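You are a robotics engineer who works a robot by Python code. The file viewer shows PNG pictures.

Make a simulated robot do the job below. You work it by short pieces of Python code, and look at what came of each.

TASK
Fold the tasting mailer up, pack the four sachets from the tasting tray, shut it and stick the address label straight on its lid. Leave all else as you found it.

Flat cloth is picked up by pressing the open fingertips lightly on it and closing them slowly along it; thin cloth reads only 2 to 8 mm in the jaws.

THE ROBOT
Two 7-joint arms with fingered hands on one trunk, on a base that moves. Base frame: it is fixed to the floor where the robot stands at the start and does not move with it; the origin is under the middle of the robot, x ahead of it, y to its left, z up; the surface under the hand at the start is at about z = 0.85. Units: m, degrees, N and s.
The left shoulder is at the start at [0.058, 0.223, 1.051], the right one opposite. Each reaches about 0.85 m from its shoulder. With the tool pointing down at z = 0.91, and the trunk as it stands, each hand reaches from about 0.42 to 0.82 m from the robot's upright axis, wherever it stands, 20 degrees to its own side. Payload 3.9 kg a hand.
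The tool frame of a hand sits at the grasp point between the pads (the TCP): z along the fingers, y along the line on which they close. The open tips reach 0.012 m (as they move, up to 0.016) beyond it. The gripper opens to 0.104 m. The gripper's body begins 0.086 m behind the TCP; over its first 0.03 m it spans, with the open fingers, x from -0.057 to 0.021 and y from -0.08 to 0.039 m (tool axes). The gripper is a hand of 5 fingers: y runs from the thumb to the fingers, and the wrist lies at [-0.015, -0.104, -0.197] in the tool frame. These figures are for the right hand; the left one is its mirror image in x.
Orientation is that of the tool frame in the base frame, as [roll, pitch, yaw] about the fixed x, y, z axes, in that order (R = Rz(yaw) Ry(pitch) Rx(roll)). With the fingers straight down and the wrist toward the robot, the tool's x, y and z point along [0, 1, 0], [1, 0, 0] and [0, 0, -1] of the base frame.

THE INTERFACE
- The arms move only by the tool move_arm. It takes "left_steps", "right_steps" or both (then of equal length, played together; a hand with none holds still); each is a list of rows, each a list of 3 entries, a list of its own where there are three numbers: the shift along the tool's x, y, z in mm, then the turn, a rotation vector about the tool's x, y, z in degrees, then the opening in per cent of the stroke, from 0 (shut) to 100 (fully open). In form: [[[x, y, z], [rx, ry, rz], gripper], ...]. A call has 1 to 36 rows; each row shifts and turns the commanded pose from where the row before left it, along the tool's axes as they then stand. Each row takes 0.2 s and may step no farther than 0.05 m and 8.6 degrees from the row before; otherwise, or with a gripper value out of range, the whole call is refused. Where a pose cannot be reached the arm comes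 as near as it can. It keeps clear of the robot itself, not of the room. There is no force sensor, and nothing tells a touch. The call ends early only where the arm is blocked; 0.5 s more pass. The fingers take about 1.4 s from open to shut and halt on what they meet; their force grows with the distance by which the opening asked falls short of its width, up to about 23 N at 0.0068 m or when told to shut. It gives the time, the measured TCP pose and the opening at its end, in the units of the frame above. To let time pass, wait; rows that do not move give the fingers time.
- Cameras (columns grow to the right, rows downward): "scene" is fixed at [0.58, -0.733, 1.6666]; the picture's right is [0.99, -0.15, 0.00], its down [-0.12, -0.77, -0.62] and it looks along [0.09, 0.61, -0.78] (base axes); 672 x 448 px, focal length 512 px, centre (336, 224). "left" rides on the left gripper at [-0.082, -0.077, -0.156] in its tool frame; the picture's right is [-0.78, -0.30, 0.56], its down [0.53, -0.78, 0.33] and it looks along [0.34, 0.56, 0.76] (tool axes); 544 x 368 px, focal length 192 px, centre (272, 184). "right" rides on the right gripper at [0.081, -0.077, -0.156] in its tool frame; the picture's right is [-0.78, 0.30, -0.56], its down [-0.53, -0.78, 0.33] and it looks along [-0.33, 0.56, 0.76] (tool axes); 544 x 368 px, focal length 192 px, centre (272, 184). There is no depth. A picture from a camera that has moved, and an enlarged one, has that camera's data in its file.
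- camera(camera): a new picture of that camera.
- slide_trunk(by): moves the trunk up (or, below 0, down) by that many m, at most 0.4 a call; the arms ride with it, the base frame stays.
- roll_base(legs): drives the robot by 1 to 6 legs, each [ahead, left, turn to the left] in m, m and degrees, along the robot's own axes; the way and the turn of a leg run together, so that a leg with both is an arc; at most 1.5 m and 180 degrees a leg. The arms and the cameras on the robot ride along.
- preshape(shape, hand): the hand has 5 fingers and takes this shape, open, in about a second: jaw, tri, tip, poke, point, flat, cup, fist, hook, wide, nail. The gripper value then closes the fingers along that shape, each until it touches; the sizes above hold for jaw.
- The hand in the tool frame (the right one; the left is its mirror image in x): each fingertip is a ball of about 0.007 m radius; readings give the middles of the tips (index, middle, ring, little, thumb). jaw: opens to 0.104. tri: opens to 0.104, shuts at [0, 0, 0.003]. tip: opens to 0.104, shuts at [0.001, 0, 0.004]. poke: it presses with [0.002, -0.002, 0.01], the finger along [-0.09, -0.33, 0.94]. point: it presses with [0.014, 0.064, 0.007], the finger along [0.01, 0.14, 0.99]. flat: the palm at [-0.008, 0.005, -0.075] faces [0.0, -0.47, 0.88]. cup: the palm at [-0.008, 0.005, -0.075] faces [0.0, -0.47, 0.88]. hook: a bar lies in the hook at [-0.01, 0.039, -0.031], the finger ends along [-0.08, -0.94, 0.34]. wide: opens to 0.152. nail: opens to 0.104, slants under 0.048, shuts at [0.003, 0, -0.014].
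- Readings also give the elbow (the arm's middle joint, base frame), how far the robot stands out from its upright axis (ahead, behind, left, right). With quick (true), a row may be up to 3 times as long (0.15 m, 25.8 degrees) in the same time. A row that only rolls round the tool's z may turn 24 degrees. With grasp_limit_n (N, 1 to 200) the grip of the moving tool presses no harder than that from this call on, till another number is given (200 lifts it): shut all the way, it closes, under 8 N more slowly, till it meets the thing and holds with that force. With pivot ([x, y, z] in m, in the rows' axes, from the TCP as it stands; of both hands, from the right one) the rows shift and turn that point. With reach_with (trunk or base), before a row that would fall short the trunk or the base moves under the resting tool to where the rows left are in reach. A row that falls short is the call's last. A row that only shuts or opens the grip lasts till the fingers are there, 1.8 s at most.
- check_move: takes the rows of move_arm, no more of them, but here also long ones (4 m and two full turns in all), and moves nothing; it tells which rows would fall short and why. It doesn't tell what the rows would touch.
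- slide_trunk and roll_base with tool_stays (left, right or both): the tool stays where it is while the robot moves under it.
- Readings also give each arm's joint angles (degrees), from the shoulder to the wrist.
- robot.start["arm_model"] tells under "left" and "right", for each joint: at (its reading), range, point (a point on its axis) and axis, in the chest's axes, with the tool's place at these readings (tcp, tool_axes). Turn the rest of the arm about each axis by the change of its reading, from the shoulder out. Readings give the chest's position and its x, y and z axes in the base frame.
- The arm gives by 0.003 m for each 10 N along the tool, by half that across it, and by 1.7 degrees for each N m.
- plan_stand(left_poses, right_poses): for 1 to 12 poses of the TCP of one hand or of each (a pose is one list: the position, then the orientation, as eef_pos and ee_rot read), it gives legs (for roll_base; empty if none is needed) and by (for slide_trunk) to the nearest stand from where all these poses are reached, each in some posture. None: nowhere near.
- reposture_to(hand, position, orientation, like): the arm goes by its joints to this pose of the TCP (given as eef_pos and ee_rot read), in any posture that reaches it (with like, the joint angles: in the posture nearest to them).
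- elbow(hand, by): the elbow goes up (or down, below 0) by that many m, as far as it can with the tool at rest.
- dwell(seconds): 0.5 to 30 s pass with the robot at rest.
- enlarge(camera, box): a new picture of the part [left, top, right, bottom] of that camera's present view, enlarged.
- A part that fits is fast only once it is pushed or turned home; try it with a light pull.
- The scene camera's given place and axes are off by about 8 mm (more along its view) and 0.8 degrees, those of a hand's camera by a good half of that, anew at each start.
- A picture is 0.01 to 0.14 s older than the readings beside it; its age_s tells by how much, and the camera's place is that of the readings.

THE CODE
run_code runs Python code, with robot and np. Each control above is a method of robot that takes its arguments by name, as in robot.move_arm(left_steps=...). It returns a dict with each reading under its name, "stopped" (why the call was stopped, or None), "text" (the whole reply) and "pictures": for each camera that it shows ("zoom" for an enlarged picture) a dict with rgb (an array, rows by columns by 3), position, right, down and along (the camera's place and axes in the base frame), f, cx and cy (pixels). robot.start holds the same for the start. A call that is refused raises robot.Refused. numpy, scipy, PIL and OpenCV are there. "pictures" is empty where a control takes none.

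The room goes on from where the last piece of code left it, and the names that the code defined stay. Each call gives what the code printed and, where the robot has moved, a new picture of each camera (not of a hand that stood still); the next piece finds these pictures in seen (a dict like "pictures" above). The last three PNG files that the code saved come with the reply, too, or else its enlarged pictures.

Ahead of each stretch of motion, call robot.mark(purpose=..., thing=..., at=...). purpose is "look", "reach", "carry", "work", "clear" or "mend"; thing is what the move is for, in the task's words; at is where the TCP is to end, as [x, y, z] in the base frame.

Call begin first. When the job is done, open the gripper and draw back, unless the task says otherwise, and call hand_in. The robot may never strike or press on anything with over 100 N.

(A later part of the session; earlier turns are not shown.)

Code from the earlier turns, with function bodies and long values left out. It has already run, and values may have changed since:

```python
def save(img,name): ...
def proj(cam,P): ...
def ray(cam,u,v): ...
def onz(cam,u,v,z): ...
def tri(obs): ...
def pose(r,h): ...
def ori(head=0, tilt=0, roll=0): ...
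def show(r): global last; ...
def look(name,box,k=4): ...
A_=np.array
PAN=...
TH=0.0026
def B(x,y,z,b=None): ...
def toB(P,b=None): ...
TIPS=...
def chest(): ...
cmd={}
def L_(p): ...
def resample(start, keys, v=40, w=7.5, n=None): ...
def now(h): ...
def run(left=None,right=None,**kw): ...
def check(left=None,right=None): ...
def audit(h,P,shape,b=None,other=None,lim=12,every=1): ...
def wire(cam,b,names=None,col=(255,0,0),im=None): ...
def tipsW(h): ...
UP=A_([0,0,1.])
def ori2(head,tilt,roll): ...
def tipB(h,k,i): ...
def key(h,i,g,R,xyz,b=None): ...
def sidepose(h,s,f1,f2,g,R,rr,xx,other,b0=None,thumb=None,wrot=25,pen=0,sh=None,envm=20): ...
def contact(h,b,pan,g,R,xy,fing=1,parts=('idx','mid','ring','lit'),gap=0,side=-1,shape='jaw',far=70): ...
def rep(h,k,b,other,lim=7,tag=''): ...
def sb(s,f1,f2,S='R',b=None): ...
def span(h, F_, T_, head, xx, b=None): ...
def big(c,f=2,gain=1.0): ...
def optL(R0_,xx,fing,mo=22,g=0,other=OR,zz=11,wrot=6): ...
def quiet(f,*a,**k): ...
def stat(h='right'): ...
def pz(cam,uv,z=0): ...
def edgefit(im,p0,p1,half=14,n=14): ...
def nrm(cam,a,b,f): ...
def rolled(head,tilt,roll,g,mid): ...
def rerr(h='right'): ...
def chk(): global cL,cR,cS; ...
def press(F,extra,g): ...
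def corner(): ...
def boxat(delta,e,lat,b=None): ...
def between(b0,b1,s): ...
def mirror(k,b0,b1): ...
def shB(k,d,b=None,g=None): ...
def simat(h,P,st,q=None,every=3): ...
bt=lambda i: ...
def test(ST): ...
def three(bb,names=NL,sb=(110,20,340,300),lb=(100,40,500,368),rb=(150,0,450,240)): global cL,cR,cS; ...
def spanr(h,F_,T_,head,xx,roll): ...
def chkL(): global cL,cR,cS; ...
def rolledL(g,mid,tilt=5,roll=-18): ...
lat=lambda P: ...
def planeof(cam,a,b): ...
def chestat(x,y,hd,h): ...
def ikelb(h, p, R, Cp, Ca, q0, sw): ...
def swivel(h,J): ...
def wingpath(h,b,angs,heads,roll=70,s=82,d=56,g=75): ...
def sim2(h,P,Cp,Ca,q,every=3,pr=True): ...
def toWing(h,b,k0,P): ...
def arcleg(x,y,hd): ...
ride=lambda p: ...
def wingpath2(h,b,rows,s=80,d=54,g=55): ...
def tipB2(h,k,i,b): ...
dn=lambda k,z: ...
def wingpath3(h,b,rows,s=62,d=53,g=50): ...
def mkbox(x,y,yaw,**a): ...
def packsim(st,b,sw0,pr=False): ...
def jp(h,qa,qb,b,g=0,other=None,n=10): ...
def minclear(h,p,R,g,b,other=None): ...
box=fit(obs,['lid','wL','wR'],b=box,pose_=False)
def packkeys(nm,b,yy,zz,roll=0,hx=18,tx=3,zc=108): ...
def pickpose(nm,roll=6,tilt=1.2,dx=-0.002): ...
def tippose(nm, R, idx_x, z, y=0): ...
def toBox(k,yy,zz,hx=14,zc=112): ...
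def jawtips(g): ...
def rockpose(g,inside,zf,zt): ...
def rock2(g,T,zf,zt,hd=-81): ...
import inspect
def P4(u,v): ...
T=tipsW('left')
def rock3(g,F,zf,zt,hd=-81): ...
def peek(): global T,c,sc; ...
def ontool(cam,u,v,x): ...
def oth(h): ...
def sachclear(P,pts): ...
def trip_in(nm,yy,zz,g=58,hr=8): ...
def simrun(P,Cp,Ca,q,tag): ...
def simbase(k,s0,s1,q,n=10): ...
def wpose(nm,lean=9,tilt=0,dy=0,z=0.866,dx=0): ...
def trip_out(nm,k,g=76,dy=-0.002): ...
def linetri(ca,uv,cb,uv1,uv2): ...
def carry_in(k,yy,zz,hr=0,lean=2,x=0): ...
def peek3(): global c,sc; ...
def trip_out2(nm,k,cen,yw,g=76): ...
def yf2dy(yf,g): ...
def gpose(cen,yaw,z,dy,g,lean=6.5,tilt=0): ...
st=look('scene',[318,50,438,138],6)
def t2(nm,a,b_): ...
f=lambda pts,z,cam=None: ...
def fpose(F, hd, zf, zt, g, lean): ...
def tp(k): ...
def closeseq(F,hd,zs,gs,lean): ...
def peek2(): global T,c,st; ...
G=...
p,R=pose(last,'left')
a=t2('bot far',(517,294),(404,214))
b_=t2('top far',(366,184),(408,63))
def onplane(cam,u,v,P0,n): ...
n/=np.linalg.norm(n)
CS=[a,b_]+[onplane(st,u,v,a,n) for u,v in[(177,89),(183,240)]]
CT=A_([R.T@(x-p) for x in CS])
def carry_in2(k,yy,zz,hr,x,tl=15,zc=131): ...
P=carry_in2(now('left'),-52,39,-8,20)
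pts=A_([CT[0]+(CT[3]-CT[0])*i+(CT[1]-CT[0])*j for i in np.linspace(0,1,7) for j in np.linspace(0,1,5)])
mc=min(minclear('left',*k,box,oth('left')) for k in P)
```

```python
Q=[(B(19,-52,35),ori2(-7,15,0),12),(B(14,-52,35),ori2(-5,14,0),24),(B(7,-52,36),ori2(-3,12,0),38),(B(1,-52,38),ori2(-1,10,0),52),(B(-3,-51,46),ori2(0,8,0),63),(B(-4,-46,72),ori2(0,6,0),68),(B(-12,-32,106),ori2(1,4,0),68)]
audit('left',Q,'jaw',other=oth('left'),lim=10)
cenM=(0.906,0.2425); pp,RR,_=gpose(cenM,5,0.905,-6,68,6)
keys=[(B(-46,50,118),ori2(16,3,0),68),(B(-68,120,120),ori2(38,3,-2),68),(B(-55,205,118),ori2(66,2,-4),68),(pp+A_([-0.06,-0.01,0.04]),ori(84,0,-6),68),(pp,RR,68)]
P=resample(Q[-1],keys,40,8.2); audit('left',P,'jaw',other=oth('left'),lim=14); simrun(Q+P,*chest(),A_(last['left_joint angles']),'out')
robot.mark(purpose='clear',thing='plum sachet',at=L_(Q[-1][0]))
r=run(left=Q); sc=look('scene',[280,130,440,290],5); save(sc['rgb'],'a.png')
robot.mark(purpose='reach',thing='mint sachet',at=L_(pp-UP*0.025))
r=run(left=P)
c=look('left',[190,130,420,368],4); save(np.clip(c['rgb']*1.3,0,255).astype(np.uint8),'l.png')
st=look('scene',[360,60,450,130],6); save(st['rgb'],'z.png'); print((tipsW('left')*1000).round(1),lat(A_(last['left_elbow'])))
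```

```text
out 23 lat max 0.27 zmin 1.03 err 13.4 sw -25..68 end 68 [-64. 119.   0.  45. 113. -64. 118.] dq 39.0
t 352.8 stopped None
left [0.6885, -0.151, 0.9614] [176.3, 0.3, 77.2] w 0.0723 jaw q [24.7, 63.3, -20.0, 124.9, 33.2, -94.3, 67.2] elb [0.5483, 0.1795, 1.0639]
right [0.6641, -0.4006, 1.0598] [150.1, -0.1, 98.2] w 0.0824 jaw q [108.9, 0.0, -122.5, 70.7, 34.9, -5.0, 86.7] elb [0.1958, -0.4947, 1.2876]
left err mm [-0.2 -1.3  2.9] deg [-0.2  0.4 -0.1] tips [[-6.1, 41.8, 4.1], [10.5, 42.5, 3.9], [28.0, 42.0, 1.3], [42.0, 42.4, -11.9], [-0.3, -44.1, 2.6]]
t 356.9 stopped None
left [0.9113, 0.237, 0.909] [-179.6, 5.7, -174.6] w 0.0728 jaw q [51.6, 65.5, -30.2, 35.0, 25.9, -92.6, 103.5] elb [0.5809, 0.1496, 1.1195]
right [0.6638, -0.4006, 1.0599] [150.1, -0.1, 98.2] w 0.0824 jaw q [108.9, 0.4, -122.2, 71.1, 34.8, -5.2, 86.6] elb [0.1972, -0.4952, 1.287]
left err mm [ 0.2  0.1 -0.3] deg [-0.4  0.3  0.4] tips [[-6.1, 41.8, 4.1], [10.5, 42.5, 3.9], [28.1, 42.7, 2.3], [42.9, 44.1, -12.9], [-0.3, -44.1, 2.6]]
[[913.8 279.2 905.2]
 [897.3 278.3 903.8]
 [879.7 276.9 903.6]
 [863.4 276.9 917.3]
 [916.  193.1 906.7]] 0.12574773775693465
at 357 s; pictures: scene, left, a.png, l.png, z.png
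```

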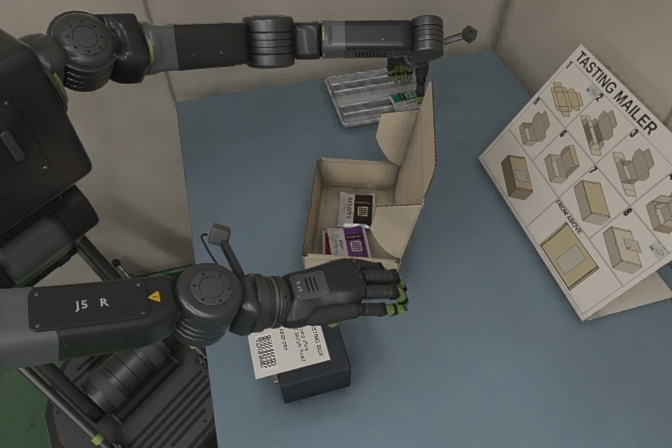

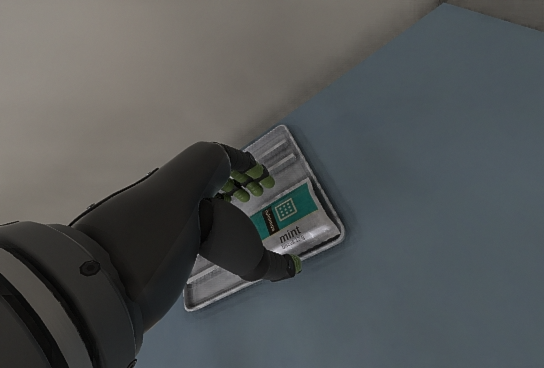

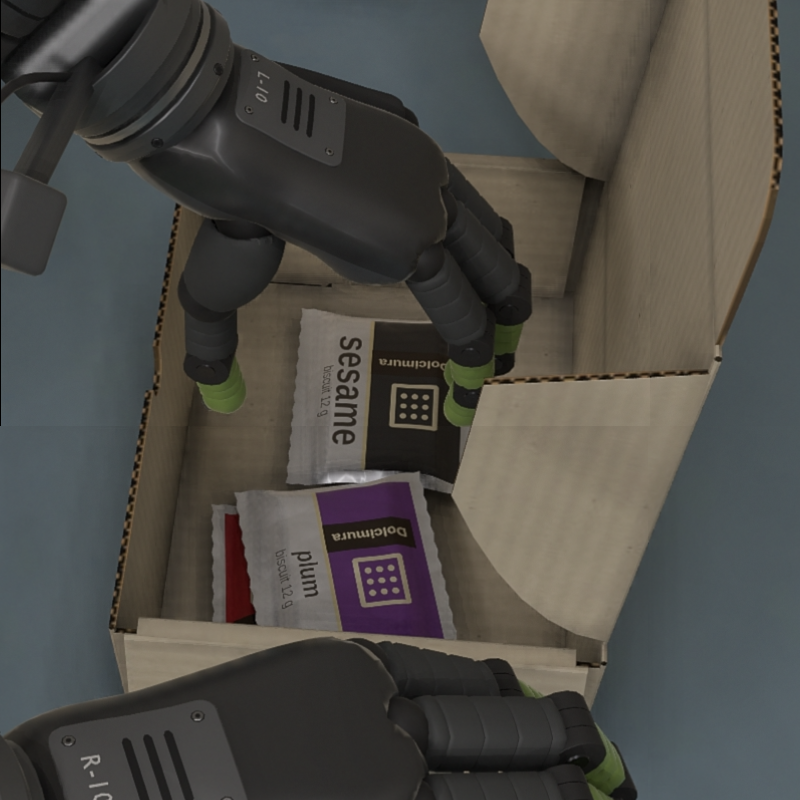

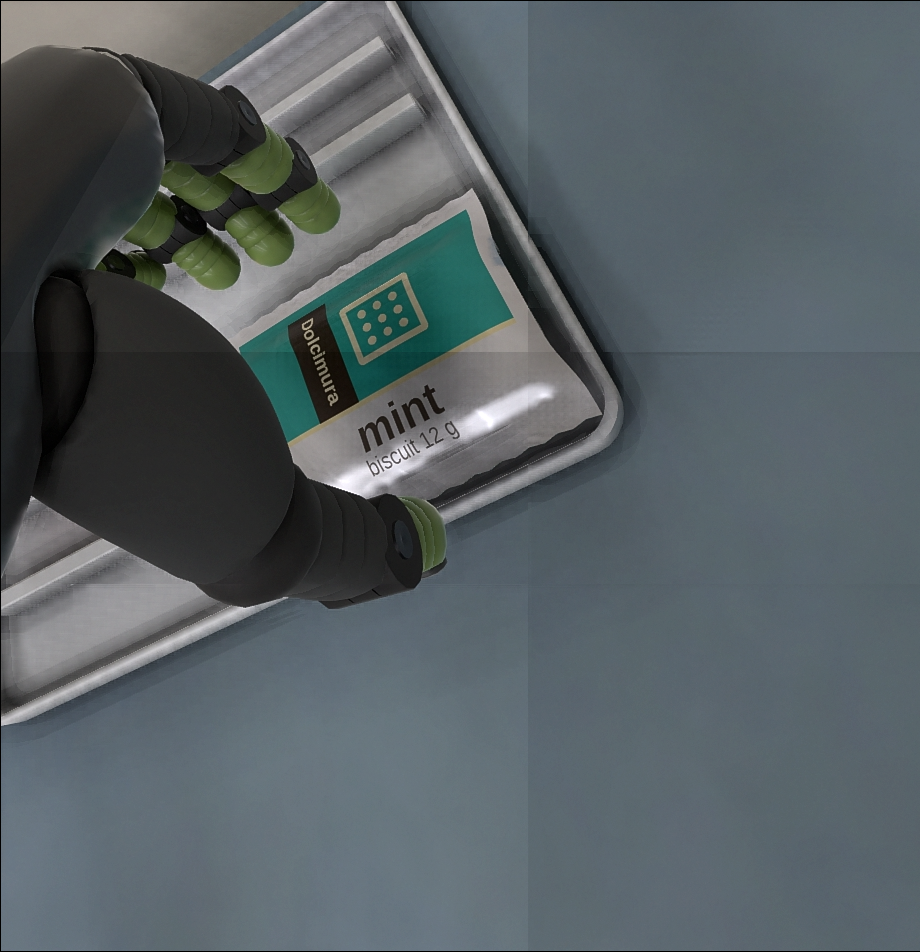

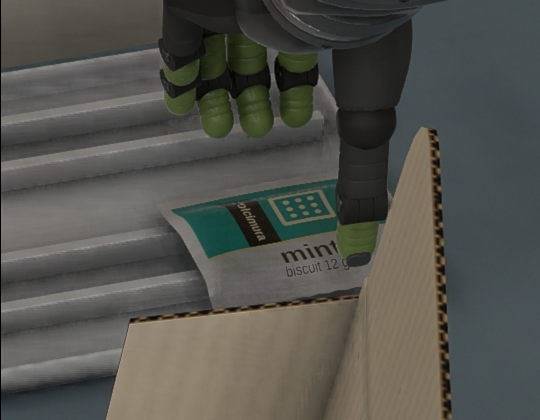

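```python
f=lambda pts,z,cam=None:[(onz(cam or c,u,v,z)*1000).round(1)[:2].tolist() for u,v in pts]
print('left',f([(472,188),(400,234),(320,281),(236,333)],0.872)); print('right',f([(603,415),(520,456),(440,497)],0.872)); print('rim',f([(570,458),(470,508),(280,600)],0.864)); print('far rim',f([(500,175),(600,365)],0.864))
print('NL',(onz(st,158,205,0.872)*1000).round(1)); print('ribs',f([(100,548),(5,610)],0.866),f([(412,100),(330,148)],0.866))
```

```text
left [[951.5, 282.9], [926.3, 279.2], [897.0, 276.2], [864.0, 272.0]]
right [[960.8, 210.0], [938.3, 207.4], [915.2, 204.4]]
rim [[948.4, 204.6], [919.5, 200.9], [858.5, 193.8]]
far rim [[959.5, 287.5], [964.2, 223.6]]
NL [855.6 270.  872. ]
ribs [[796.5, 224.6], [753.8, 216.5]] [[942.7, 327.2], [910.1, 325.4]]
at 357 s; pictures: none, as the robot has not moved
```

```python
p,R=pose(last,'left'); cmd['left']=(p.copy(),cmd['left'][1])
Fm=A_([0.906,0.2838]); hm=97
G=[fpose(Fm,hm,0.896,0.888,75,6),fpose(Fm,hm,0.891,0.877,75,6),fpose(Fm,hm,0.890,0.8738,75,6)]
G+=closeseq(Fm,hm,[(0.890,0.8735)]*4,[72,68,64,60.5],6)
G+=[fpose(Fm,hm,0.885,0.8738,60.5,6),fpose(Fm,hm,0.880,0.874,60.5,6),fpose(Fm,hm,0.8765,0.874,60.5,6),fpose(Fm,hm,0.8742,0.874,60.5,6)]
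for k in [G[2],G[6],G[-1]]: print(tp(k))
simrun(G,*chest(),A_(last['left_joint angles']),'g'); audit('left',G,'jaw',lim=12); 
ok='every row' in check(left=G)['text']
if ok:
    robot.mark(purpose='reach',thing='mint sachet',at=L_(G[-1][0]))
    r=run(left=G)
    def peek2():
        global c,st,T
        T=tipsW('left'); print((T*1000).round(1).tolist())
        c=look('left',[190,130,370,310],4); save(np.clip(c['rgb']*1.3,0,255).astype(np.uint8),'l.png')
        st=look('scene',[360,60,450,130],6); save(st['rgb'],'z.png')
    peek2()
```

```text
[[911.9, 284.4, 890.6], [895.1, 282.7, 888.7], [878.2, 280.3, 890.4], [862.6, 276.3, 901.6], [917.0, 193.3, 873.8]]
[[911.9, 284.4, 890.6], [895.1, 282.8, 888.7], [878.2, 280.3, 890.4], [862.7, 275.8, 901.5], [915.2, 208.5, 873.5]]
[[911.9, 284.5, 874.8], [895.2, 282.5, 872.9], [878.2, 280.4, 874.6], [862.4, 278.3, 886.0], [915.4, 206.7, 874.0]]
   g 11 lat max 0.11 zmin 1.10 err 0.0 sw -26..-24 end -26 [ 52.  62. -31.  28.  24. -88. 105.] dq 3.0
2 table:thT 18
3 table:thT 17
4 table:thT 17
5 table:thT 17
6 table:thT 18
10 table:midT 16
every row is in reach
left fingertips at the last pose, as now bent (base frame): [[0.912, 0.288, 0.876], [0.895, 0.286, 0.874], [0.878, 0.285, 0.875], [0.861, 0.283, 0.888], [0.916, 0.202, 0.875]]
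t 359.7 stopped None
left [0.9123, 0.2446, 0.8793] [179.4, 5.6, -172.9] w 0.0644 jaw q [54.3, 61.4, -31.0, 25.3, 22.1, -87.2, 103.8] elb [0.5857, 0.127, 1.1091]
right [0.664, -0.4005, 1.0599] [150.1, -0.1, 98.2] w 0.0824 jaw q [108.9, 0.3, -122.3, 70.9, 34.9, -5.0, 86.6] elb [0.1967, -0.494, 1.2859]
left err mm [ 2.  -0.6  1.8] deg [-0.2  0.4  0.2] tips [[-5.5, 38.2, 4.0], [10.7, 39.1, 3.9], [27.6, 41.0, 1.4], [42.6, 36.8, -11.3], [0.2, -39.1, 2.8]]
[[913.4, 283.3, 876.3], [897.2, 282.2, 874.8], [880.1, 281.9, 875.6], [864.6, 275.6, 886.8], [917.2, 205.8, 876.1]]
at 360 s; pictures: scene, left, l.png, z.png
```

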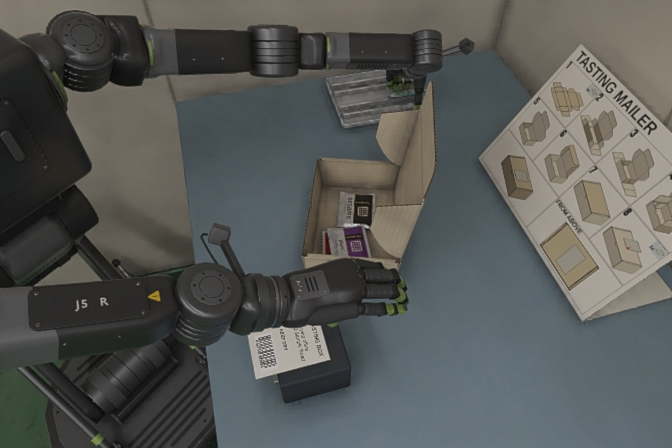

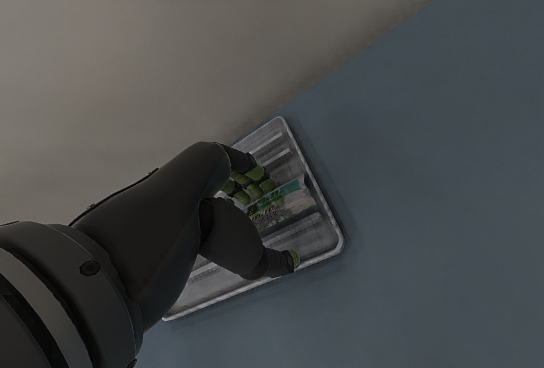

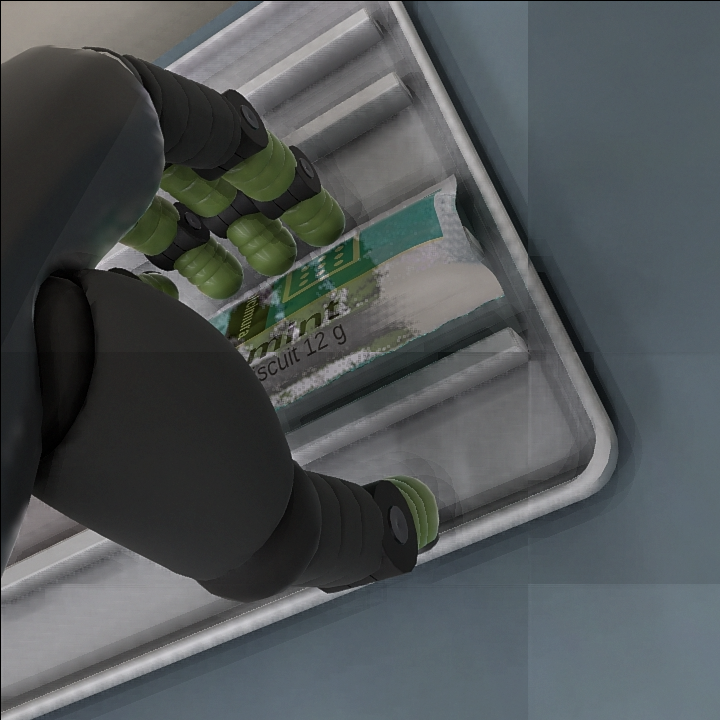

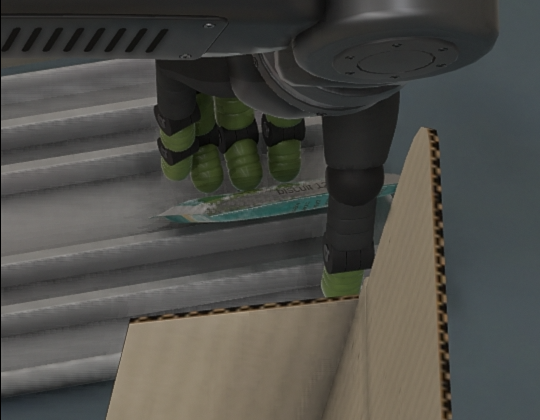

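```python
for z in (0.854,0.858,0.862):
    a=onz(c,456,176,z); d=ray(c,503,293); o=c['position']-a; bq=o@d; t=-bq-np.sqrt(bq*bq-(o@o-0.072**2)); b_=c['position']+t*d
    print(z,(a*1000).round(1),(b_*1000).round(1),proj(st,[a,b_]).round(0).tolist(),'near',(onz(st,152,218,z)*1000).round(1))
```

```text
0.854 [949.  292.9 854. ] [958.9 236.1 897.1] [[360.0, 185.0], [433.0, 181.0]] near [857.6 284.8 854. ]
0.858 [949.8 290.4 858. ] [959.8 234.1 901.8] [[364.0, 181.0], [438.0, 174.0]] near [856.2 279.8 858. ]
0.862 [950.6 287.8 862. ] [960.7 232.1 906.4] [[369.0, 176.0], [444.0, 167.0]] near [854.8 274.7 862. ]
at 360 s; pictures: none, as the robot has not moved
```

```python
G=closeseq(Fm,hm,[(0.8745,0.8745)]*5+[(0.8755,0.876)],[56,51,46,41,36,31],5)
G[-1]=fpose(Fm+[0,0.0005],hm,0.8755,0.876,28,5)[:2]+(31,)
G+=[fpose(F,h_,zf,zt,gl,ln)[:2]+(g_,) for F,h_,zf,zt,gl,g_,ln in [
 ((0.906,0.287),96,0.879,0.879,25,27,5),((0.906,0.290),96,0.882,0.882,21,23,5),((0.906,0.293),95.5,0.8835,0.8835,17,19,5),((0.906,0.2955),95.5,0.884,0.884,13,15,5),((0.906,0.2965),95.5,0.884,0.884,11,10,5),((0.906,0.2965),95.5,0.884,0.884,11,0,5)]]
simrun(G,*chest(),A_(last['left_joint angles']),'g')
ok='every row' in check(left=G)['text']
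if ok:
    r=run(left=G,grasp_limit_n=8); peek2()
```

```text
g 12 lat max 0.12 zmin 1.11 err 0.0 sw -28..-26 end -26 [ 52.  65. -31.  25.  23. -85. 100.] dq 2.0
every row is in reach
left fingertips at the last pose, as now bent (base frame): [[0.91, 0.322, 0.886], [0.893, 0.321, 0.885], [0.876, 0.321, 0.886], [0.861, 0.316, 0.897], [0.911, 0.245, 0.885]]
t 363.0 stopped None
left [0.9088, 0.2826, 0.8886] [178.2, 4.7, -174.3] w 0.0142 jaw q [55.8, 63.3, -31.2, 21.0, 21.1, -83.8, 98.3] elb [0.5862, 0.1341, 1.1238]
right [0.6639, -0.4002, 1.0601] [150.1, -0.1, 98.2] w 0.0824 jaw q [108.9, 0.3, -122.3, 70.9, 34.9, -5.0, 86.6] elb [0.1967, -0.494, 1.2859]
left err mm [ 1.9 -0.6  1.2] deg [0.  0.3 0.4] tips [[-4.1, 10.9, 3.4], [11.9, 12.6, 2.7], [28.1, 9.5, 0.6], [42.3, 11.0, -11.8], [-0.8, -11.4, 2.6]]
[[912.0, 294.0, 885.9], [895.9, 294.1, 885.3], [880.0, 289.3, 886.0], [864.8, 288.9, 897.2], [911.0, 271.4, 885.7]]
at 363 s; pictures: scene, left, l.png, z.png
```

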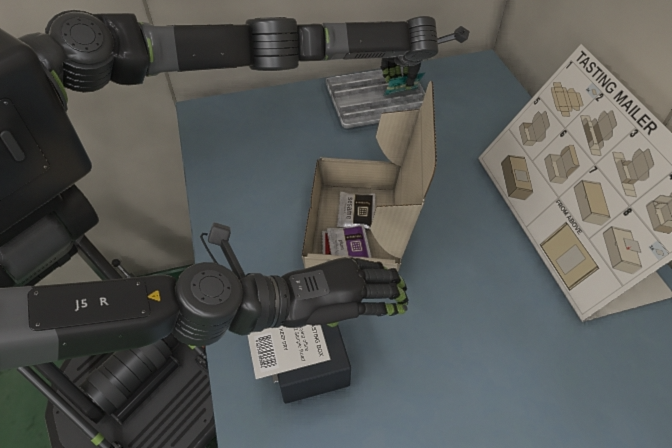

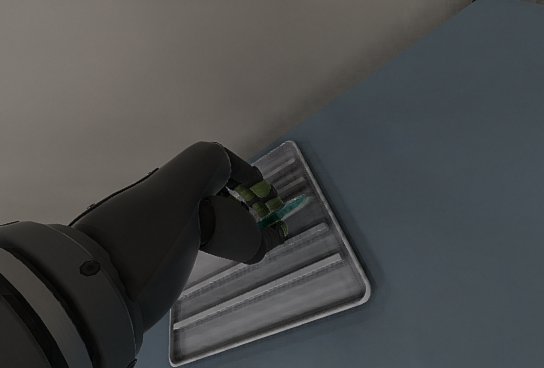

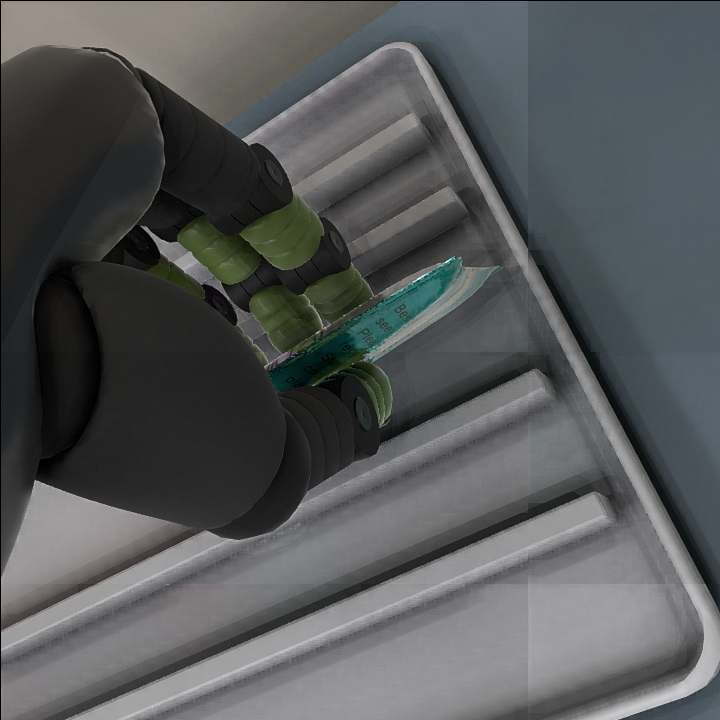

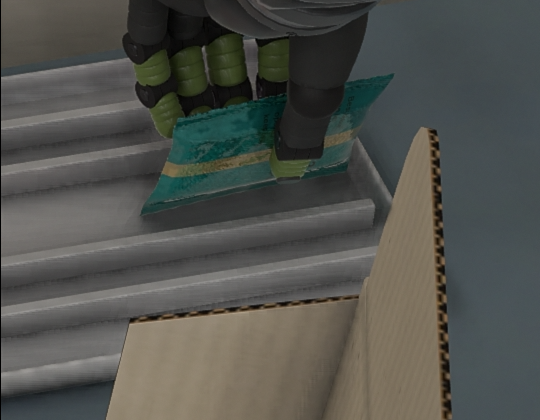

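```python
p,R=pose(last,'left')
a=t2('bot far',(499,267),(347,170)); b_=t2('top far',(461,257),(394,74)); print((R.T@(a-p)*1000).round(1),(R.T@(b_-p)*1000).round(1), (R.T@(onz(st,141,214,0.854)-p)*1000).round(1))
pts=A_([[x,0,z] for x in np.linspace(-.042,.053,7) for z in np.linspace(-.036,.036,5)])
P=carry_in2(now('left'),34,39,-2,22); audit('left',P,'jaw',other=oth('left'),lim=14); sachclear(P,pts)
simrun(P,*chest(),A_(last['left_joint angles']),'in')
Q=[(B(20,34,36),ori2(-2,15,0),12),(B(15,34,36),ori2(-2,14,0),24),(B(8,34,37),ori2(-1,12,0),38),(B(2,34,39),ori2(0,10,0),52),(B(-2,33,47),ori2(0,8,0),63),(B(-4,30,72),ori2(0,6,0),68),(B(-14,24,106),ori2(0,6,0),68)]
audit('left',Q,'jaw',other=oth('left'),lim=14)
sc=look('scene',[280,130,440,290],5); print([toB(onz(sc,u,v,0.8585)).round(0) for u,v in [(302,309),(287,486),(452,492)]])
```

```text
bot far [946.6 303.4 853.8] 0.5
top far [952.1 277.5 918.1] 1.5
[-36.7  15.7  38.4] [-44.8  -8.6 -26.2] [57.  10.  30.4]
sachet 19 [('base', 8)]
sachet 20 [('base', 4)]
   in 21 lat max 0.27 zmin 1.12 err 0.0 sw -23..25 end 10 [ 18.  84. -43. 121.  15. -61.  91.] dq 15.0
[array([-37.,  96.,   6.]), array([-35.,   1.,   6.]), array([31.,  3.,  6.])]
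at 363 s; pictures: 2394_zoom.png, 2395_zoom.png, 2396_zoom.png
```

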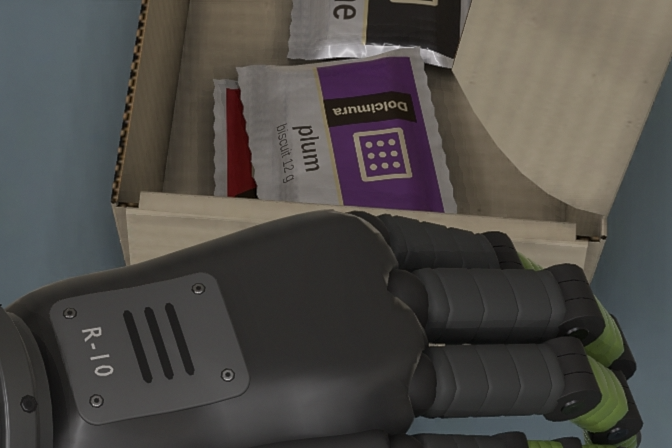

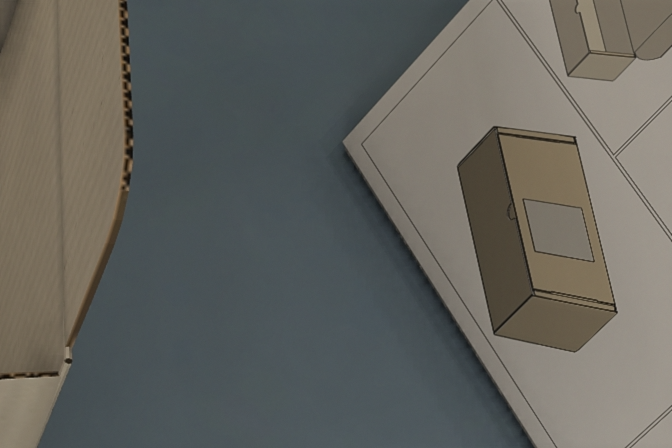

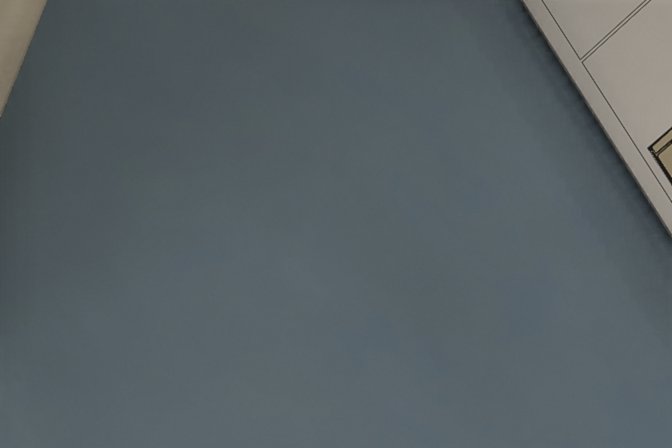

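```python
P=carry_in2(now('left'),37,40,-1,25); mc=min(minclear('left',*k,box,oth('left')) for k in P); print(mc)
ok='every row' in check(left=P)['text']
if mc>8 and ok:
    robot.mark(purpose='carry',thing='mint sachet',at=L_(P[-1][0]))
    r=run(left=P); stat('left'); peek3()
```

```text
18.621051883641027
every row is in reach
left fingertips at the last pose, as now bent (base frame): [[0.752, -0.1, 0.894], [0.758, -0.085, 0.896], [0.759, -0.067, 0.898], [0.76, -0.053, 0.909], [0.732, -0.09, 0.89]]
t 367.6 stopped None
left [0.7433, -0.0928, 0.8952] [165.3, 0.3, 75.4] w 0.0087 jaw q [2.9, 81.4, -24.1, 119.8, 16.5, -61.7, 87.0] elb [0.53, 0.2425, 1.1435]
right [0.6637, -0.4003, 1.0602] [150.1, -0.1, 98.2] w 0.0824 jaw q [108.5, 0.1, -122.3, 70.6, 34.7, -5.0, 86.5] elb [0.1979, -0.4956, 1.287]
left err mm [ 2.3 -1.3  2.7] deg [-0.2  0.4  0.1] tips [[-6.0, 10.0, 4.3], [10.8, 10.0, 2.8], [26.7, 9.6, 0.0], [42.2, 7.0, -12.1], [-0.5, -10.0, 1.7]]
t 367.6 err [ 2.5 -0.7  2.7] other [ 2.   0.4 -0.9] w 0.0087 tips y [30.1 46.9 62.8 78.5 35.9] z [41.1 42.5 45.  56.  38.5] tool y [ 10.   10.    9.6   7.  -10. ]
at 368 s; pictures: scene, left, l.png, z.png
```

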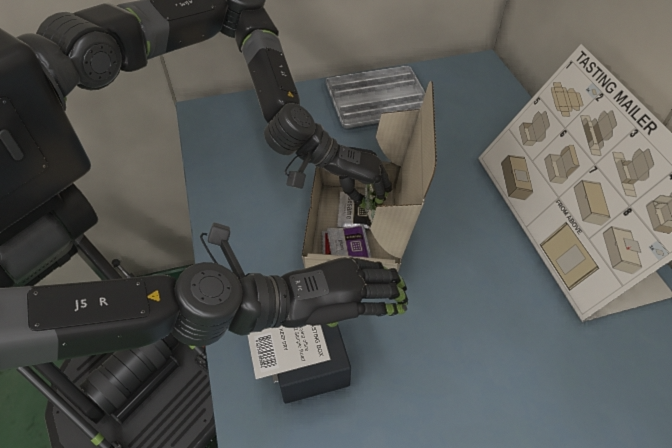

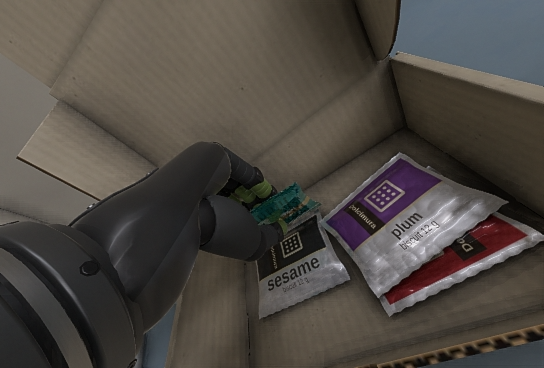

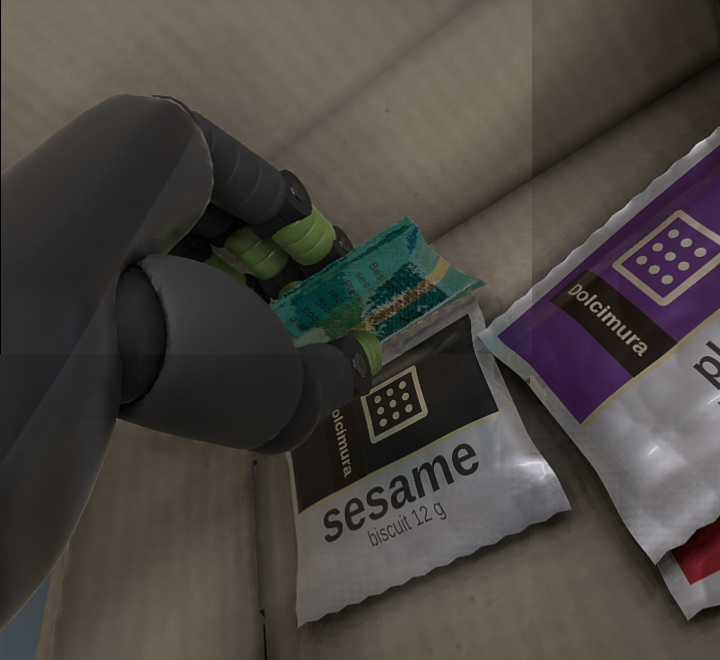

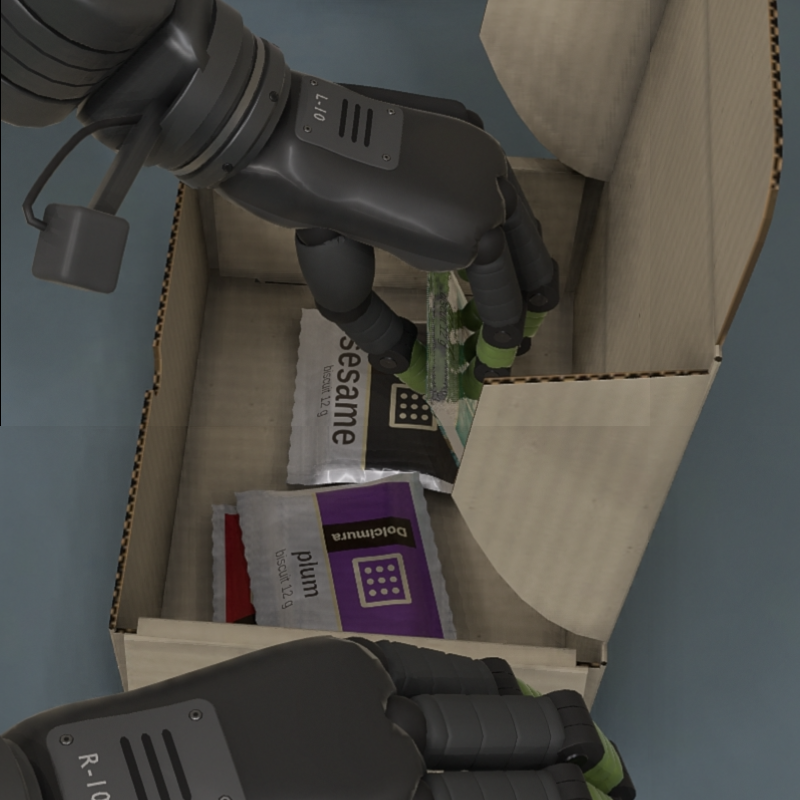

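```python
Q=[(B(23,37,37),ori2(-1,15,0),12),(B(18,37,36),ori2(-1,14,0),24),(B(11,37,37),ori2(-1,12,0),38),(B(4,37,39),ori2(0,10,0),52),(B(-1,36,47),ori2(0,8,0),63),(B(-4,33,74),ori2(0,7,0),68),(B(-14,28,108),ori2(0,10,0),68)]
audit('left',Q,'jaw',other=oth('left'),lim=10)
robot.mark(purpose='clear',thing='mint sachet',at=L_(Q[-1][0]))
r=run(left=Q); c=look('left',[170,140,460,360],3); save(np.clip(c['rgb']*1.2,0,255).astype(np.uint8),'l.png'); sc=look('scene',[280,130,440,290],5); save(sc['rgb'],'z.png')
```

```text
t 369.7 stopped None
left [0.7018, -0.0908, 0.9645] [170.0, 0.2, 76.4] w 0.0683 jaw q [6.6, 93.1, -20.0, 130.6, 33.9, -68.6, 88.3] elb [0.5293, 0.2465, 1.2153]
right [0.6638, -0.4001, 1.0605] [150.1, -0.1, 98.2] w 0.0824 jaw q [108.5, 0.1, -122.3, 70.5, 34.8, -5.0, 86.5] elb [0.1979, -0.4956, 1.287]
left err mm [0.8 0.2 4. ] deg [-0.2  0.   0.1] tips [[-5.8, 42.9, 3.7], [11.4, 42.3, 3.7], [27.6, 43.1, 1.0], [43.0, 45.3, -13.5], [0.1, -43.2, 3.1]]
at 370 s; pictures: scene, left, l.png, z.png
```

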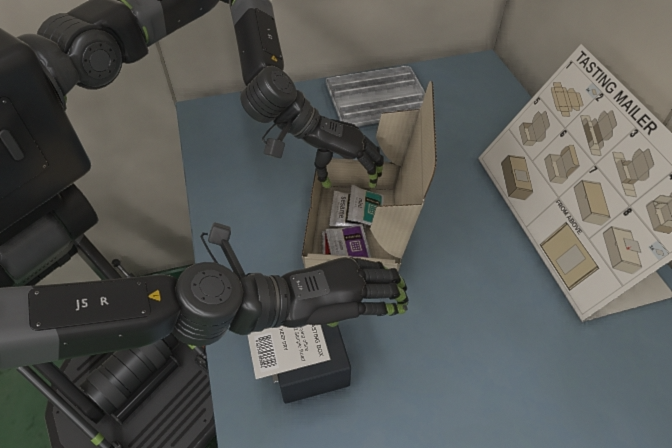

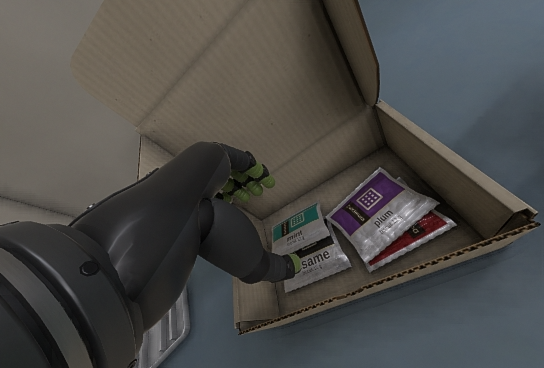

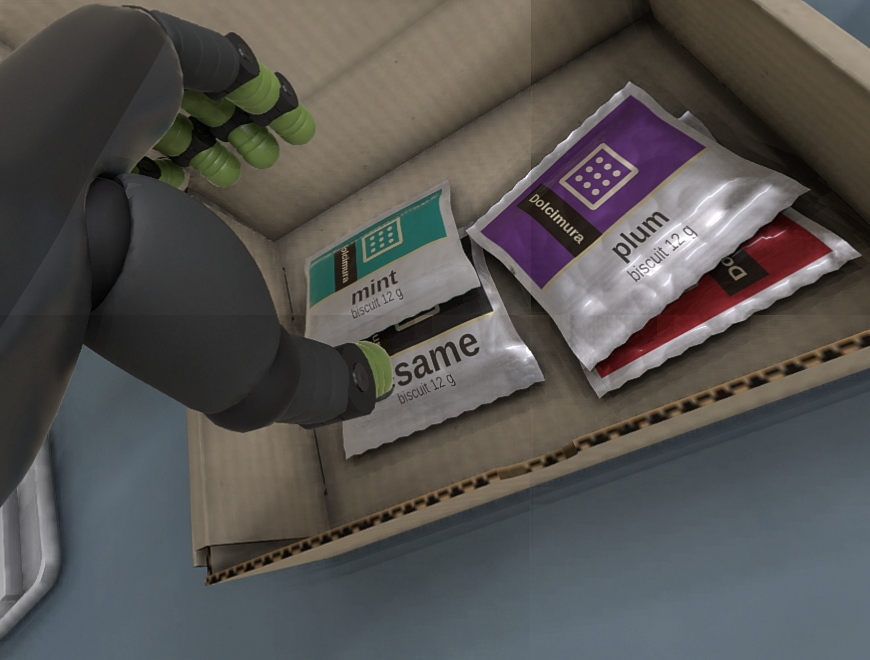

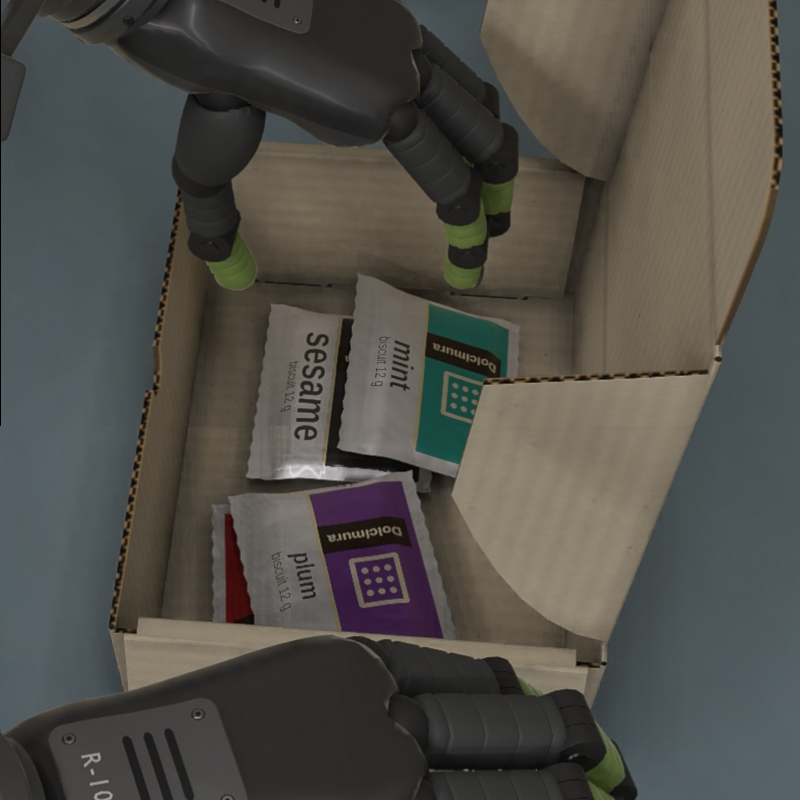

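```python
for nm,a,b_ in [('plum FL',(467,231),(412,471)),('plum NL',(587,368),(229,497)),('cherry NL',(601,398),(211,505)),('ses NR',(545,380),(248,478)),('ses NL',(346,459),(271,304)),('mint NR',(480,285),(339,449)),('mint FL',(310,258),(519,323))]:
    P_,res=tri([(c,*a),(sc,*b_)]); print(nm,toB(P_).round(0),round(res[0]*1000,1))
for nm,a,zs in [('plum NR',(808,189),(15,25)),('plum FR',(630,81),(8,15)),('cherry NR',(861,254),(6,)),('cherry FR',(687,112),(6,))]:
    print(nm,[toB(onz(c,*a,0.8525+z/1000)).round(0) for z in zs])
print('mint NL',[toB(onz(sc,359,274,0.8525+z/1000)).round(0) for z in(15,22)])
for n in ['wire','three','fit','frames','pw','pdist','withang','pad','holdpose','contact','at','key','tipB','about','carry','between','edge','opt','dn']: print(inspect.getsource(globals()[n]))
print(PAN)
```

```text
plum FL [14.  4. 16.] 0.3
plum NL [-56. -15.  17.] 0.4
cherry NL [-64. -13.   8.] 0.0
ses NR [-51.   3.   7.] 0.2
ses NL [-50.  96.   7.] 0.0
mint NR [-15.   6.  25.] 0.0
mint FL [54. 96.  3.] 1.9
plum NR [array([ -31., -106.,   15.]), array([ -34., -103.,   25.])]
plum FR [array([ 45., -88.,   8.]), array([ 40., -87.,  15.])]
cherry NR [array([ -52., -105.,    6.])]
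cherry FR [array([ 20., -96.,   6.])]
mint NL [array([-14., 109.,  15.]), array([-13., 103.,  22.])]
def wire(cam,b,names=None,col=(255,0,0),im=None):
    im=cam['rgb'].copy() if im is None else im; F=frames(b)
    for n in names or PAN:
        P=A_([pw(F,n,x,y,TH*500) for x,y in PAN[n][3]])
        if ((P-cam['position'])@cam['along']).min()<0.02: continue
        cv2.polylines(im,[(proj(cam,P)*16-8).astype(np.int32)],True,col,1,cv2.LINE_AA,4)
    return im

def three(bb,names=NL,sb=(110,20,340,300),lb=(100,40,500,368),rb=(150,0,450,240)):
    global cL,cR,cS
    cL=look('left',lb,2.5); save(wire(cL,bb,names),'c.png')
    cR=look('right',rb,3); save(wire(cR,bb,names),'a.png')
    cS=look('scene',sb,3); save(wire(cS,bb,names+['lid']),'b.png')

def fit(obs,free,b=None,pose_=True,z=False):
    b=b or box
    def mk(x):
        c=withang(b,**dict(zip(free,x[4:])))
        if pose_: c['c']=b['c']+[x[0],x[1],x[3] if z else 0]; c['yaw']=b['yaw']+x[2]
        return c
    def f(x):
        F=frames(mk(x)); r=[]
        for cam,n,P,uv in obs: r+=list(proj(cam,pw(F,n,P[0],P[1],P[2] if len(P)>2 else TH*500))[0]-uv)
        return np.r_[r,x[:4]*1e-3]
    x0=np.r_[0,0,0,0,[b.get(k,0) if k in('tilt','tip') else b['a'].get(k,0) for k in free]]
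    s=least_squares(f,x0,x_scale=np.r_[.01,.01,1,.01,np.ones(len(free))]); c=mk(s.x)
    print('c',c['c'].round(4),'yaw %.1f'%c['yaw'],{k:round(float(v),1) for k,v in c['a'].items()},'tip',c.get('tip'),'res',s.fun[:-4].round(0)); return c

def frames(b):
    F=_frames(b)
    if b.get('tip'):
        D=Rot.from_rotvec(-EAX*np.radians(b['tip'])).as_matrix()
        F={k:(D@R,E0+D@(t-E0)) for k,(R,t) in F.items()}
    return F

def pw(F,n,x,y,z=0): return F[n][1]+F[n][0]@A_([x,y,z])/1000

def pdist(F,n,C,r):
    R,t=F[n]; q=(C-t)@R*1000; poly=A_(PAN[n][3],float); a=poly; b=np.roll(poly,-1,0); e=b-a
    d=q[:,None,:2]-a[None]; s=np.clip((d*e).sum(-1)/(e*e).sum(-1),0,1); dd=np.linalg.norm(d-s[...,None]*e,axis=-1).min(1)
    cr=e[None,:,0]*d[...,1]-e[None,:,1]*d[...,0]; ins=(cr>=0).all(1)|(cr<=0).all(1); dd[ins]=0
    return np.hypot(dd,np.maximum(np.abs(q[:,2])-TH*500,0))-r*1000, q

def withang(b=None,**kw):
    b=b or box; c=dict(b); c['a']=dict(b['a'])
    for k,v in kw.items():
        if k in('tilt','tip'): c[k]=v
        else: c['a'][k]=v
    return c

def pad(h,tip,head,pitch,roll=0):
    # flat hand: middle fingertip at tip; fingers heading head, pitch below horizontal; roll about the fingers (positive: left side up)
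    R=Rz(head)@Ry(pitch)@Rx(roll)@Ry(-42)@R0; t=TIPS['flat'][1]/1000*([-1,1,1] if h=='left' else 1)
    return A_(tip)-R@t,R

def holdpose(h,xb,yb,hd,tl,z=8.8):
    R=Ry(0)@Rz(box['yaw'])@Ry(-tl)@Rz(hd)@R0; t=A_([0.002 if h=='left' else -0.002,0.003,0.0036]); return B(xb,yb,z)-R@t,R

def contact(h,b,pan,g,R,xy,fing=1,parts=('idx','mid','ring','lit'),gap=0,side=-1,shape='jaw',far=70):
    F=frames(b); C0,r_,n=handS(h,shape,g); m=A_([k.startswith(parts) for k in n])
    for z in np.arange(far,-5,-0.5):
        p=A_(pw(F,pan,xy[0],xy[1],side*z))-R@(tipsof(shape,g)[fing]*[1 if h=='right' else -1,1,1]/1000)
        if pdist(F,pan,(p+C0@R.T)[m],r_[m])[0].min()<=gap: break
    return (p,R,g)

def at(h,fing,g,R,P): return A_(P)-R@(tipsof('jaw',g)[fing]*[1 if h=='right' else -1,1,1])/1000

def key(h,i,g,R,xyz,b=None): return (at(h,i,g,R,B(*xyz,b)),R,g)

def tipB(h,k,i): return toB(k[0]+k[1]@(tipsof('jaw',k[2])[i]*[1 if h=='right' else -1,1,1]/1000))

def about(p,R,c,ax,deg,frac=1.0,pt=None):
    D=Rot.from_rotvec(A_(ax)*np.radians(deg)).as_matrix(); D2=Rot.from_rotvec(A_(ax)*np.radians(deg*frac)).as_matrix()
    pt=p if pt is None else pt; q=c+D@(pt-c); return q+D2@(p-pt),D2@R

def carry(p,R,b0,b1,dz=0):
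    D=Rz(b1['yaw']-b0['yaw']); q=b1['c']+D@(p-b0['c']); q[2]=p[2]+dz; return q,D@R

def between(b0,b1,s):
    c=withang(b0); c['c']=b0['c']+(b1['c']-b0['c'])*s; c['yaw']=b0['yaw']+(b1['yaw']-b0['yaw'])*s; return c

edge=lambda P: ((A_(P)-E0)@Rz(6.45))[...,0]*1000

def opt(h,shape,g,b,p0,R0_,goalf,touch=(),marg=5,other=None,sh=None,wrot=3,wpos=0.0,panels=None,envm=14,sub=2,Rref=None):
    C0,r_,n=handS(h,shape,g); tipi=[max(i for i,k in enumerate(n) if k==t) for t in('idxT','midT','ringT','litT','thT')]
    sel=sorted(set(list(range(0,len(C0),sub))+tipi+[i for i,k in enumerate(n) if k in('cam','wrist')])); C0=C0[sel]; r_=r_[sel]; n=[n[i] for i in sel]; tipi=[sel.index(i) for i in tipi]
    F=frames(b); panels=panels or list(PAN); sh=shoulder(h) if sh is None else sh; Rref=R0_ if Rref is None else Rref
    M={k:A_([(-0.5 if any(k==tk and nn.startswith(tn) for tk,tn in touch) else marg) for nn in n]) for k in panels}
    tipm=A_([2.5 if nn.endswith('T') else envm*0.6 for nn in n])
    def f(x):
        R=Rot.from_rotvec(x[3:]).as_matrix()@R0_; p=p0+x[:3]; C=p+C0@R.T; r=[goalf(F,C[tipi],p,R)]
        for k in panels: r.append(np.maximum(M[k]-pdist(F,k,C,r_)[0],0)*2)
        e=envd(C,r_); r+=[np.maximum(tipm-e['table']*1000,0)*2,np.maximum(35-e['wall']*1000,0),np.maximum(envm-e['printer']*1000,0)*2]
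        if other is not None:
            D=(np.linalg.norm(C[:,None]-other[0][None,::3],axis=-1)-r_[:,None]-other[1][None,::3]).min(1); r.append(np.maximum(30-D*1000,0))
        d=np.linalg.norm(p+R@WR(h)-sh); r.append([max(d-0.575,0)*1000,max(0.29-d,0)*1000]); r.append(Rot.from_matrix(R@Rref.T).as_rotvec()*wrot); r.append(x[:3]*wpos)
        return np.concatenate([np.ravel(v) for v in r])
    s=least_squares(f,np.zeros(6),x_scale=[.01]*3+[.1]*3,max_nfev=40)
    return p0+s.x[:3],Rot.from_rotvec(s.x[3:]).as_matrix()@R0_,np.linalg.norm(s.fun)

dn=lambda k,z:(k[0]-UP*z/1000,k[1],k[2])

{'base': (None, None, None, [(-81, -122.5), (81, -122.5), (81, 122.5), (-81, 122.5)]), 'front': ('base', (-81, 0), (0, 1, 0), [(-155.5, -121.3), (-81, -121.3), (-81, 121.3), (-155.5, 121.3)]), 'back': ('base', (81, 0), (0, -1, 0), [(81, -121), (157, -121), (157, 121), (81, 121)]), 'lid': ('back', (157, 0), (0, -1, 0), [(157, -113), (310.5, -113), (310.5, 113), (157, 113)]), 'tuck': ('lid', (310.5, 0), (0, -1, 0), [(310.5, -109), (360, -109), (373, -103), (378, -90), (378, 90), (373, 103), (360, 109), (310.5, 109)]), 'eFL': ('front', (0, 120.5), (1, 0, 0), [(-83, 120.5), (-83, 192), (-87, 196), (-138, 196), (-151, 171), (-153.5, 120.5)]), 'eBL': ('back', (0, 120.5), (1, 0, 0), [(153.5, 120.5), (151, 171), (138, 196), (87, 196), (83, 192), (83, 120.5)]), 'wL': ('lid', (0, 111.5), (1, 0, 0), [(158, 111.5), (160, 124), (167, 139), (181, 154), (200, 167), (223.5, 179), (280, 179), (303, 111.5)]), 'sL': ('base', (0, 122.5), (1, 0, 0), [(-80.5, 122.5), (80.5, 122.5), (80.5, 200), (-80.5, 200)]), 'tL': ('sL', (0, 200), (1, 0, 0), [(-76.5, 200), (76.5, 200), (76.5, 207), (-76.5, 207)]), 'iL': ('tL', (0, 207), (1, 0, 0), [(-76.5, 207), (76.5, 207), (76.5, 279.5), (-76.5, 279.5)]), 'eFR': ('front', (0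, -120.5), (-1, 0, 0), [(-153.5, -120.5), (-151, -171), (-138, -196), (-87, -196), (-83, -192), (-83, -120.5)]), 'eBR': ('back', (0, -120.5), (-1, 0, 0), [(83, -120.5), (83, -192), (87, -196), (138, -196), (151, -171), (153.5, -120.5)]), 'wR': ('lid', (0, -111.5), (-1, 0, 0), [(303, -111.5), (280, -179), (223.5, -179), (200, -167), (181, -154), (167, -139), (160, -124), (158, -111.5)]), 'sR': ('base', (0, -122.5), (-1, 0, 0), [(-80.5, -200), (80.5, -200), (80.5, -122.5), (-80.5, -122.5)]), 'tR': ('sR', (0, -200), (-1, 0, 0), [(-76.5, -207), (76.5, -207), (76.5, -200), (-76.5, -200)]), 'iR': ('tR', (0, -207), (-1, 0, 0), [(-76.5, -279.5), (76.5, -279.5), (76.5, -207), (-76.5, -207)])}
at 370 s; pictures: none, as the robot has not moved
```

```python
cS=look('scene',[285,65,455,290],4); save(wire(cS,box,['lid','tuck','wL','wR','front','back','iL','sR']),'b.png')
cL=look('left',[60,0,544,368],2); save(wire(cL,box,['lid','tuck','wL','wR','front','back','iR','iL']),'c.png')
cR=look('right',[0,0,544,368],2); save(wire(cR,box,['lid','tuck','wL','wR','front','back','sR']),'a.png')
print(TIPS,TH)
```

```text
{'flat': array([[ 11.1,  94.2, -21. ],
       [-11.1, 106.5, -19.1],
       [-32.1,  96.6, -24.1],
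       [-55. ,  74.5, -36.7],
       [ 40.1,  56.3, -47.9]]), 'open': array([[  6.,  59.,   3.],
       [-11.,  59.,   4.],
       [-28.,  60.,   0.],
       [-43.,  57., -19.],
       [  0., -60.,   2.]]), 'shut': array([[  7. ,   1. ,   3.1],
       [-10.5,   4. ,   3.2],
       [-27.3,   4. ,   0. ],
       [-43.8,   6. , -12.5],
       [  0. ,  -2. ,   0. ]])} 0.0026
at 370 s; pictures: b.png, c.png, a.png
```

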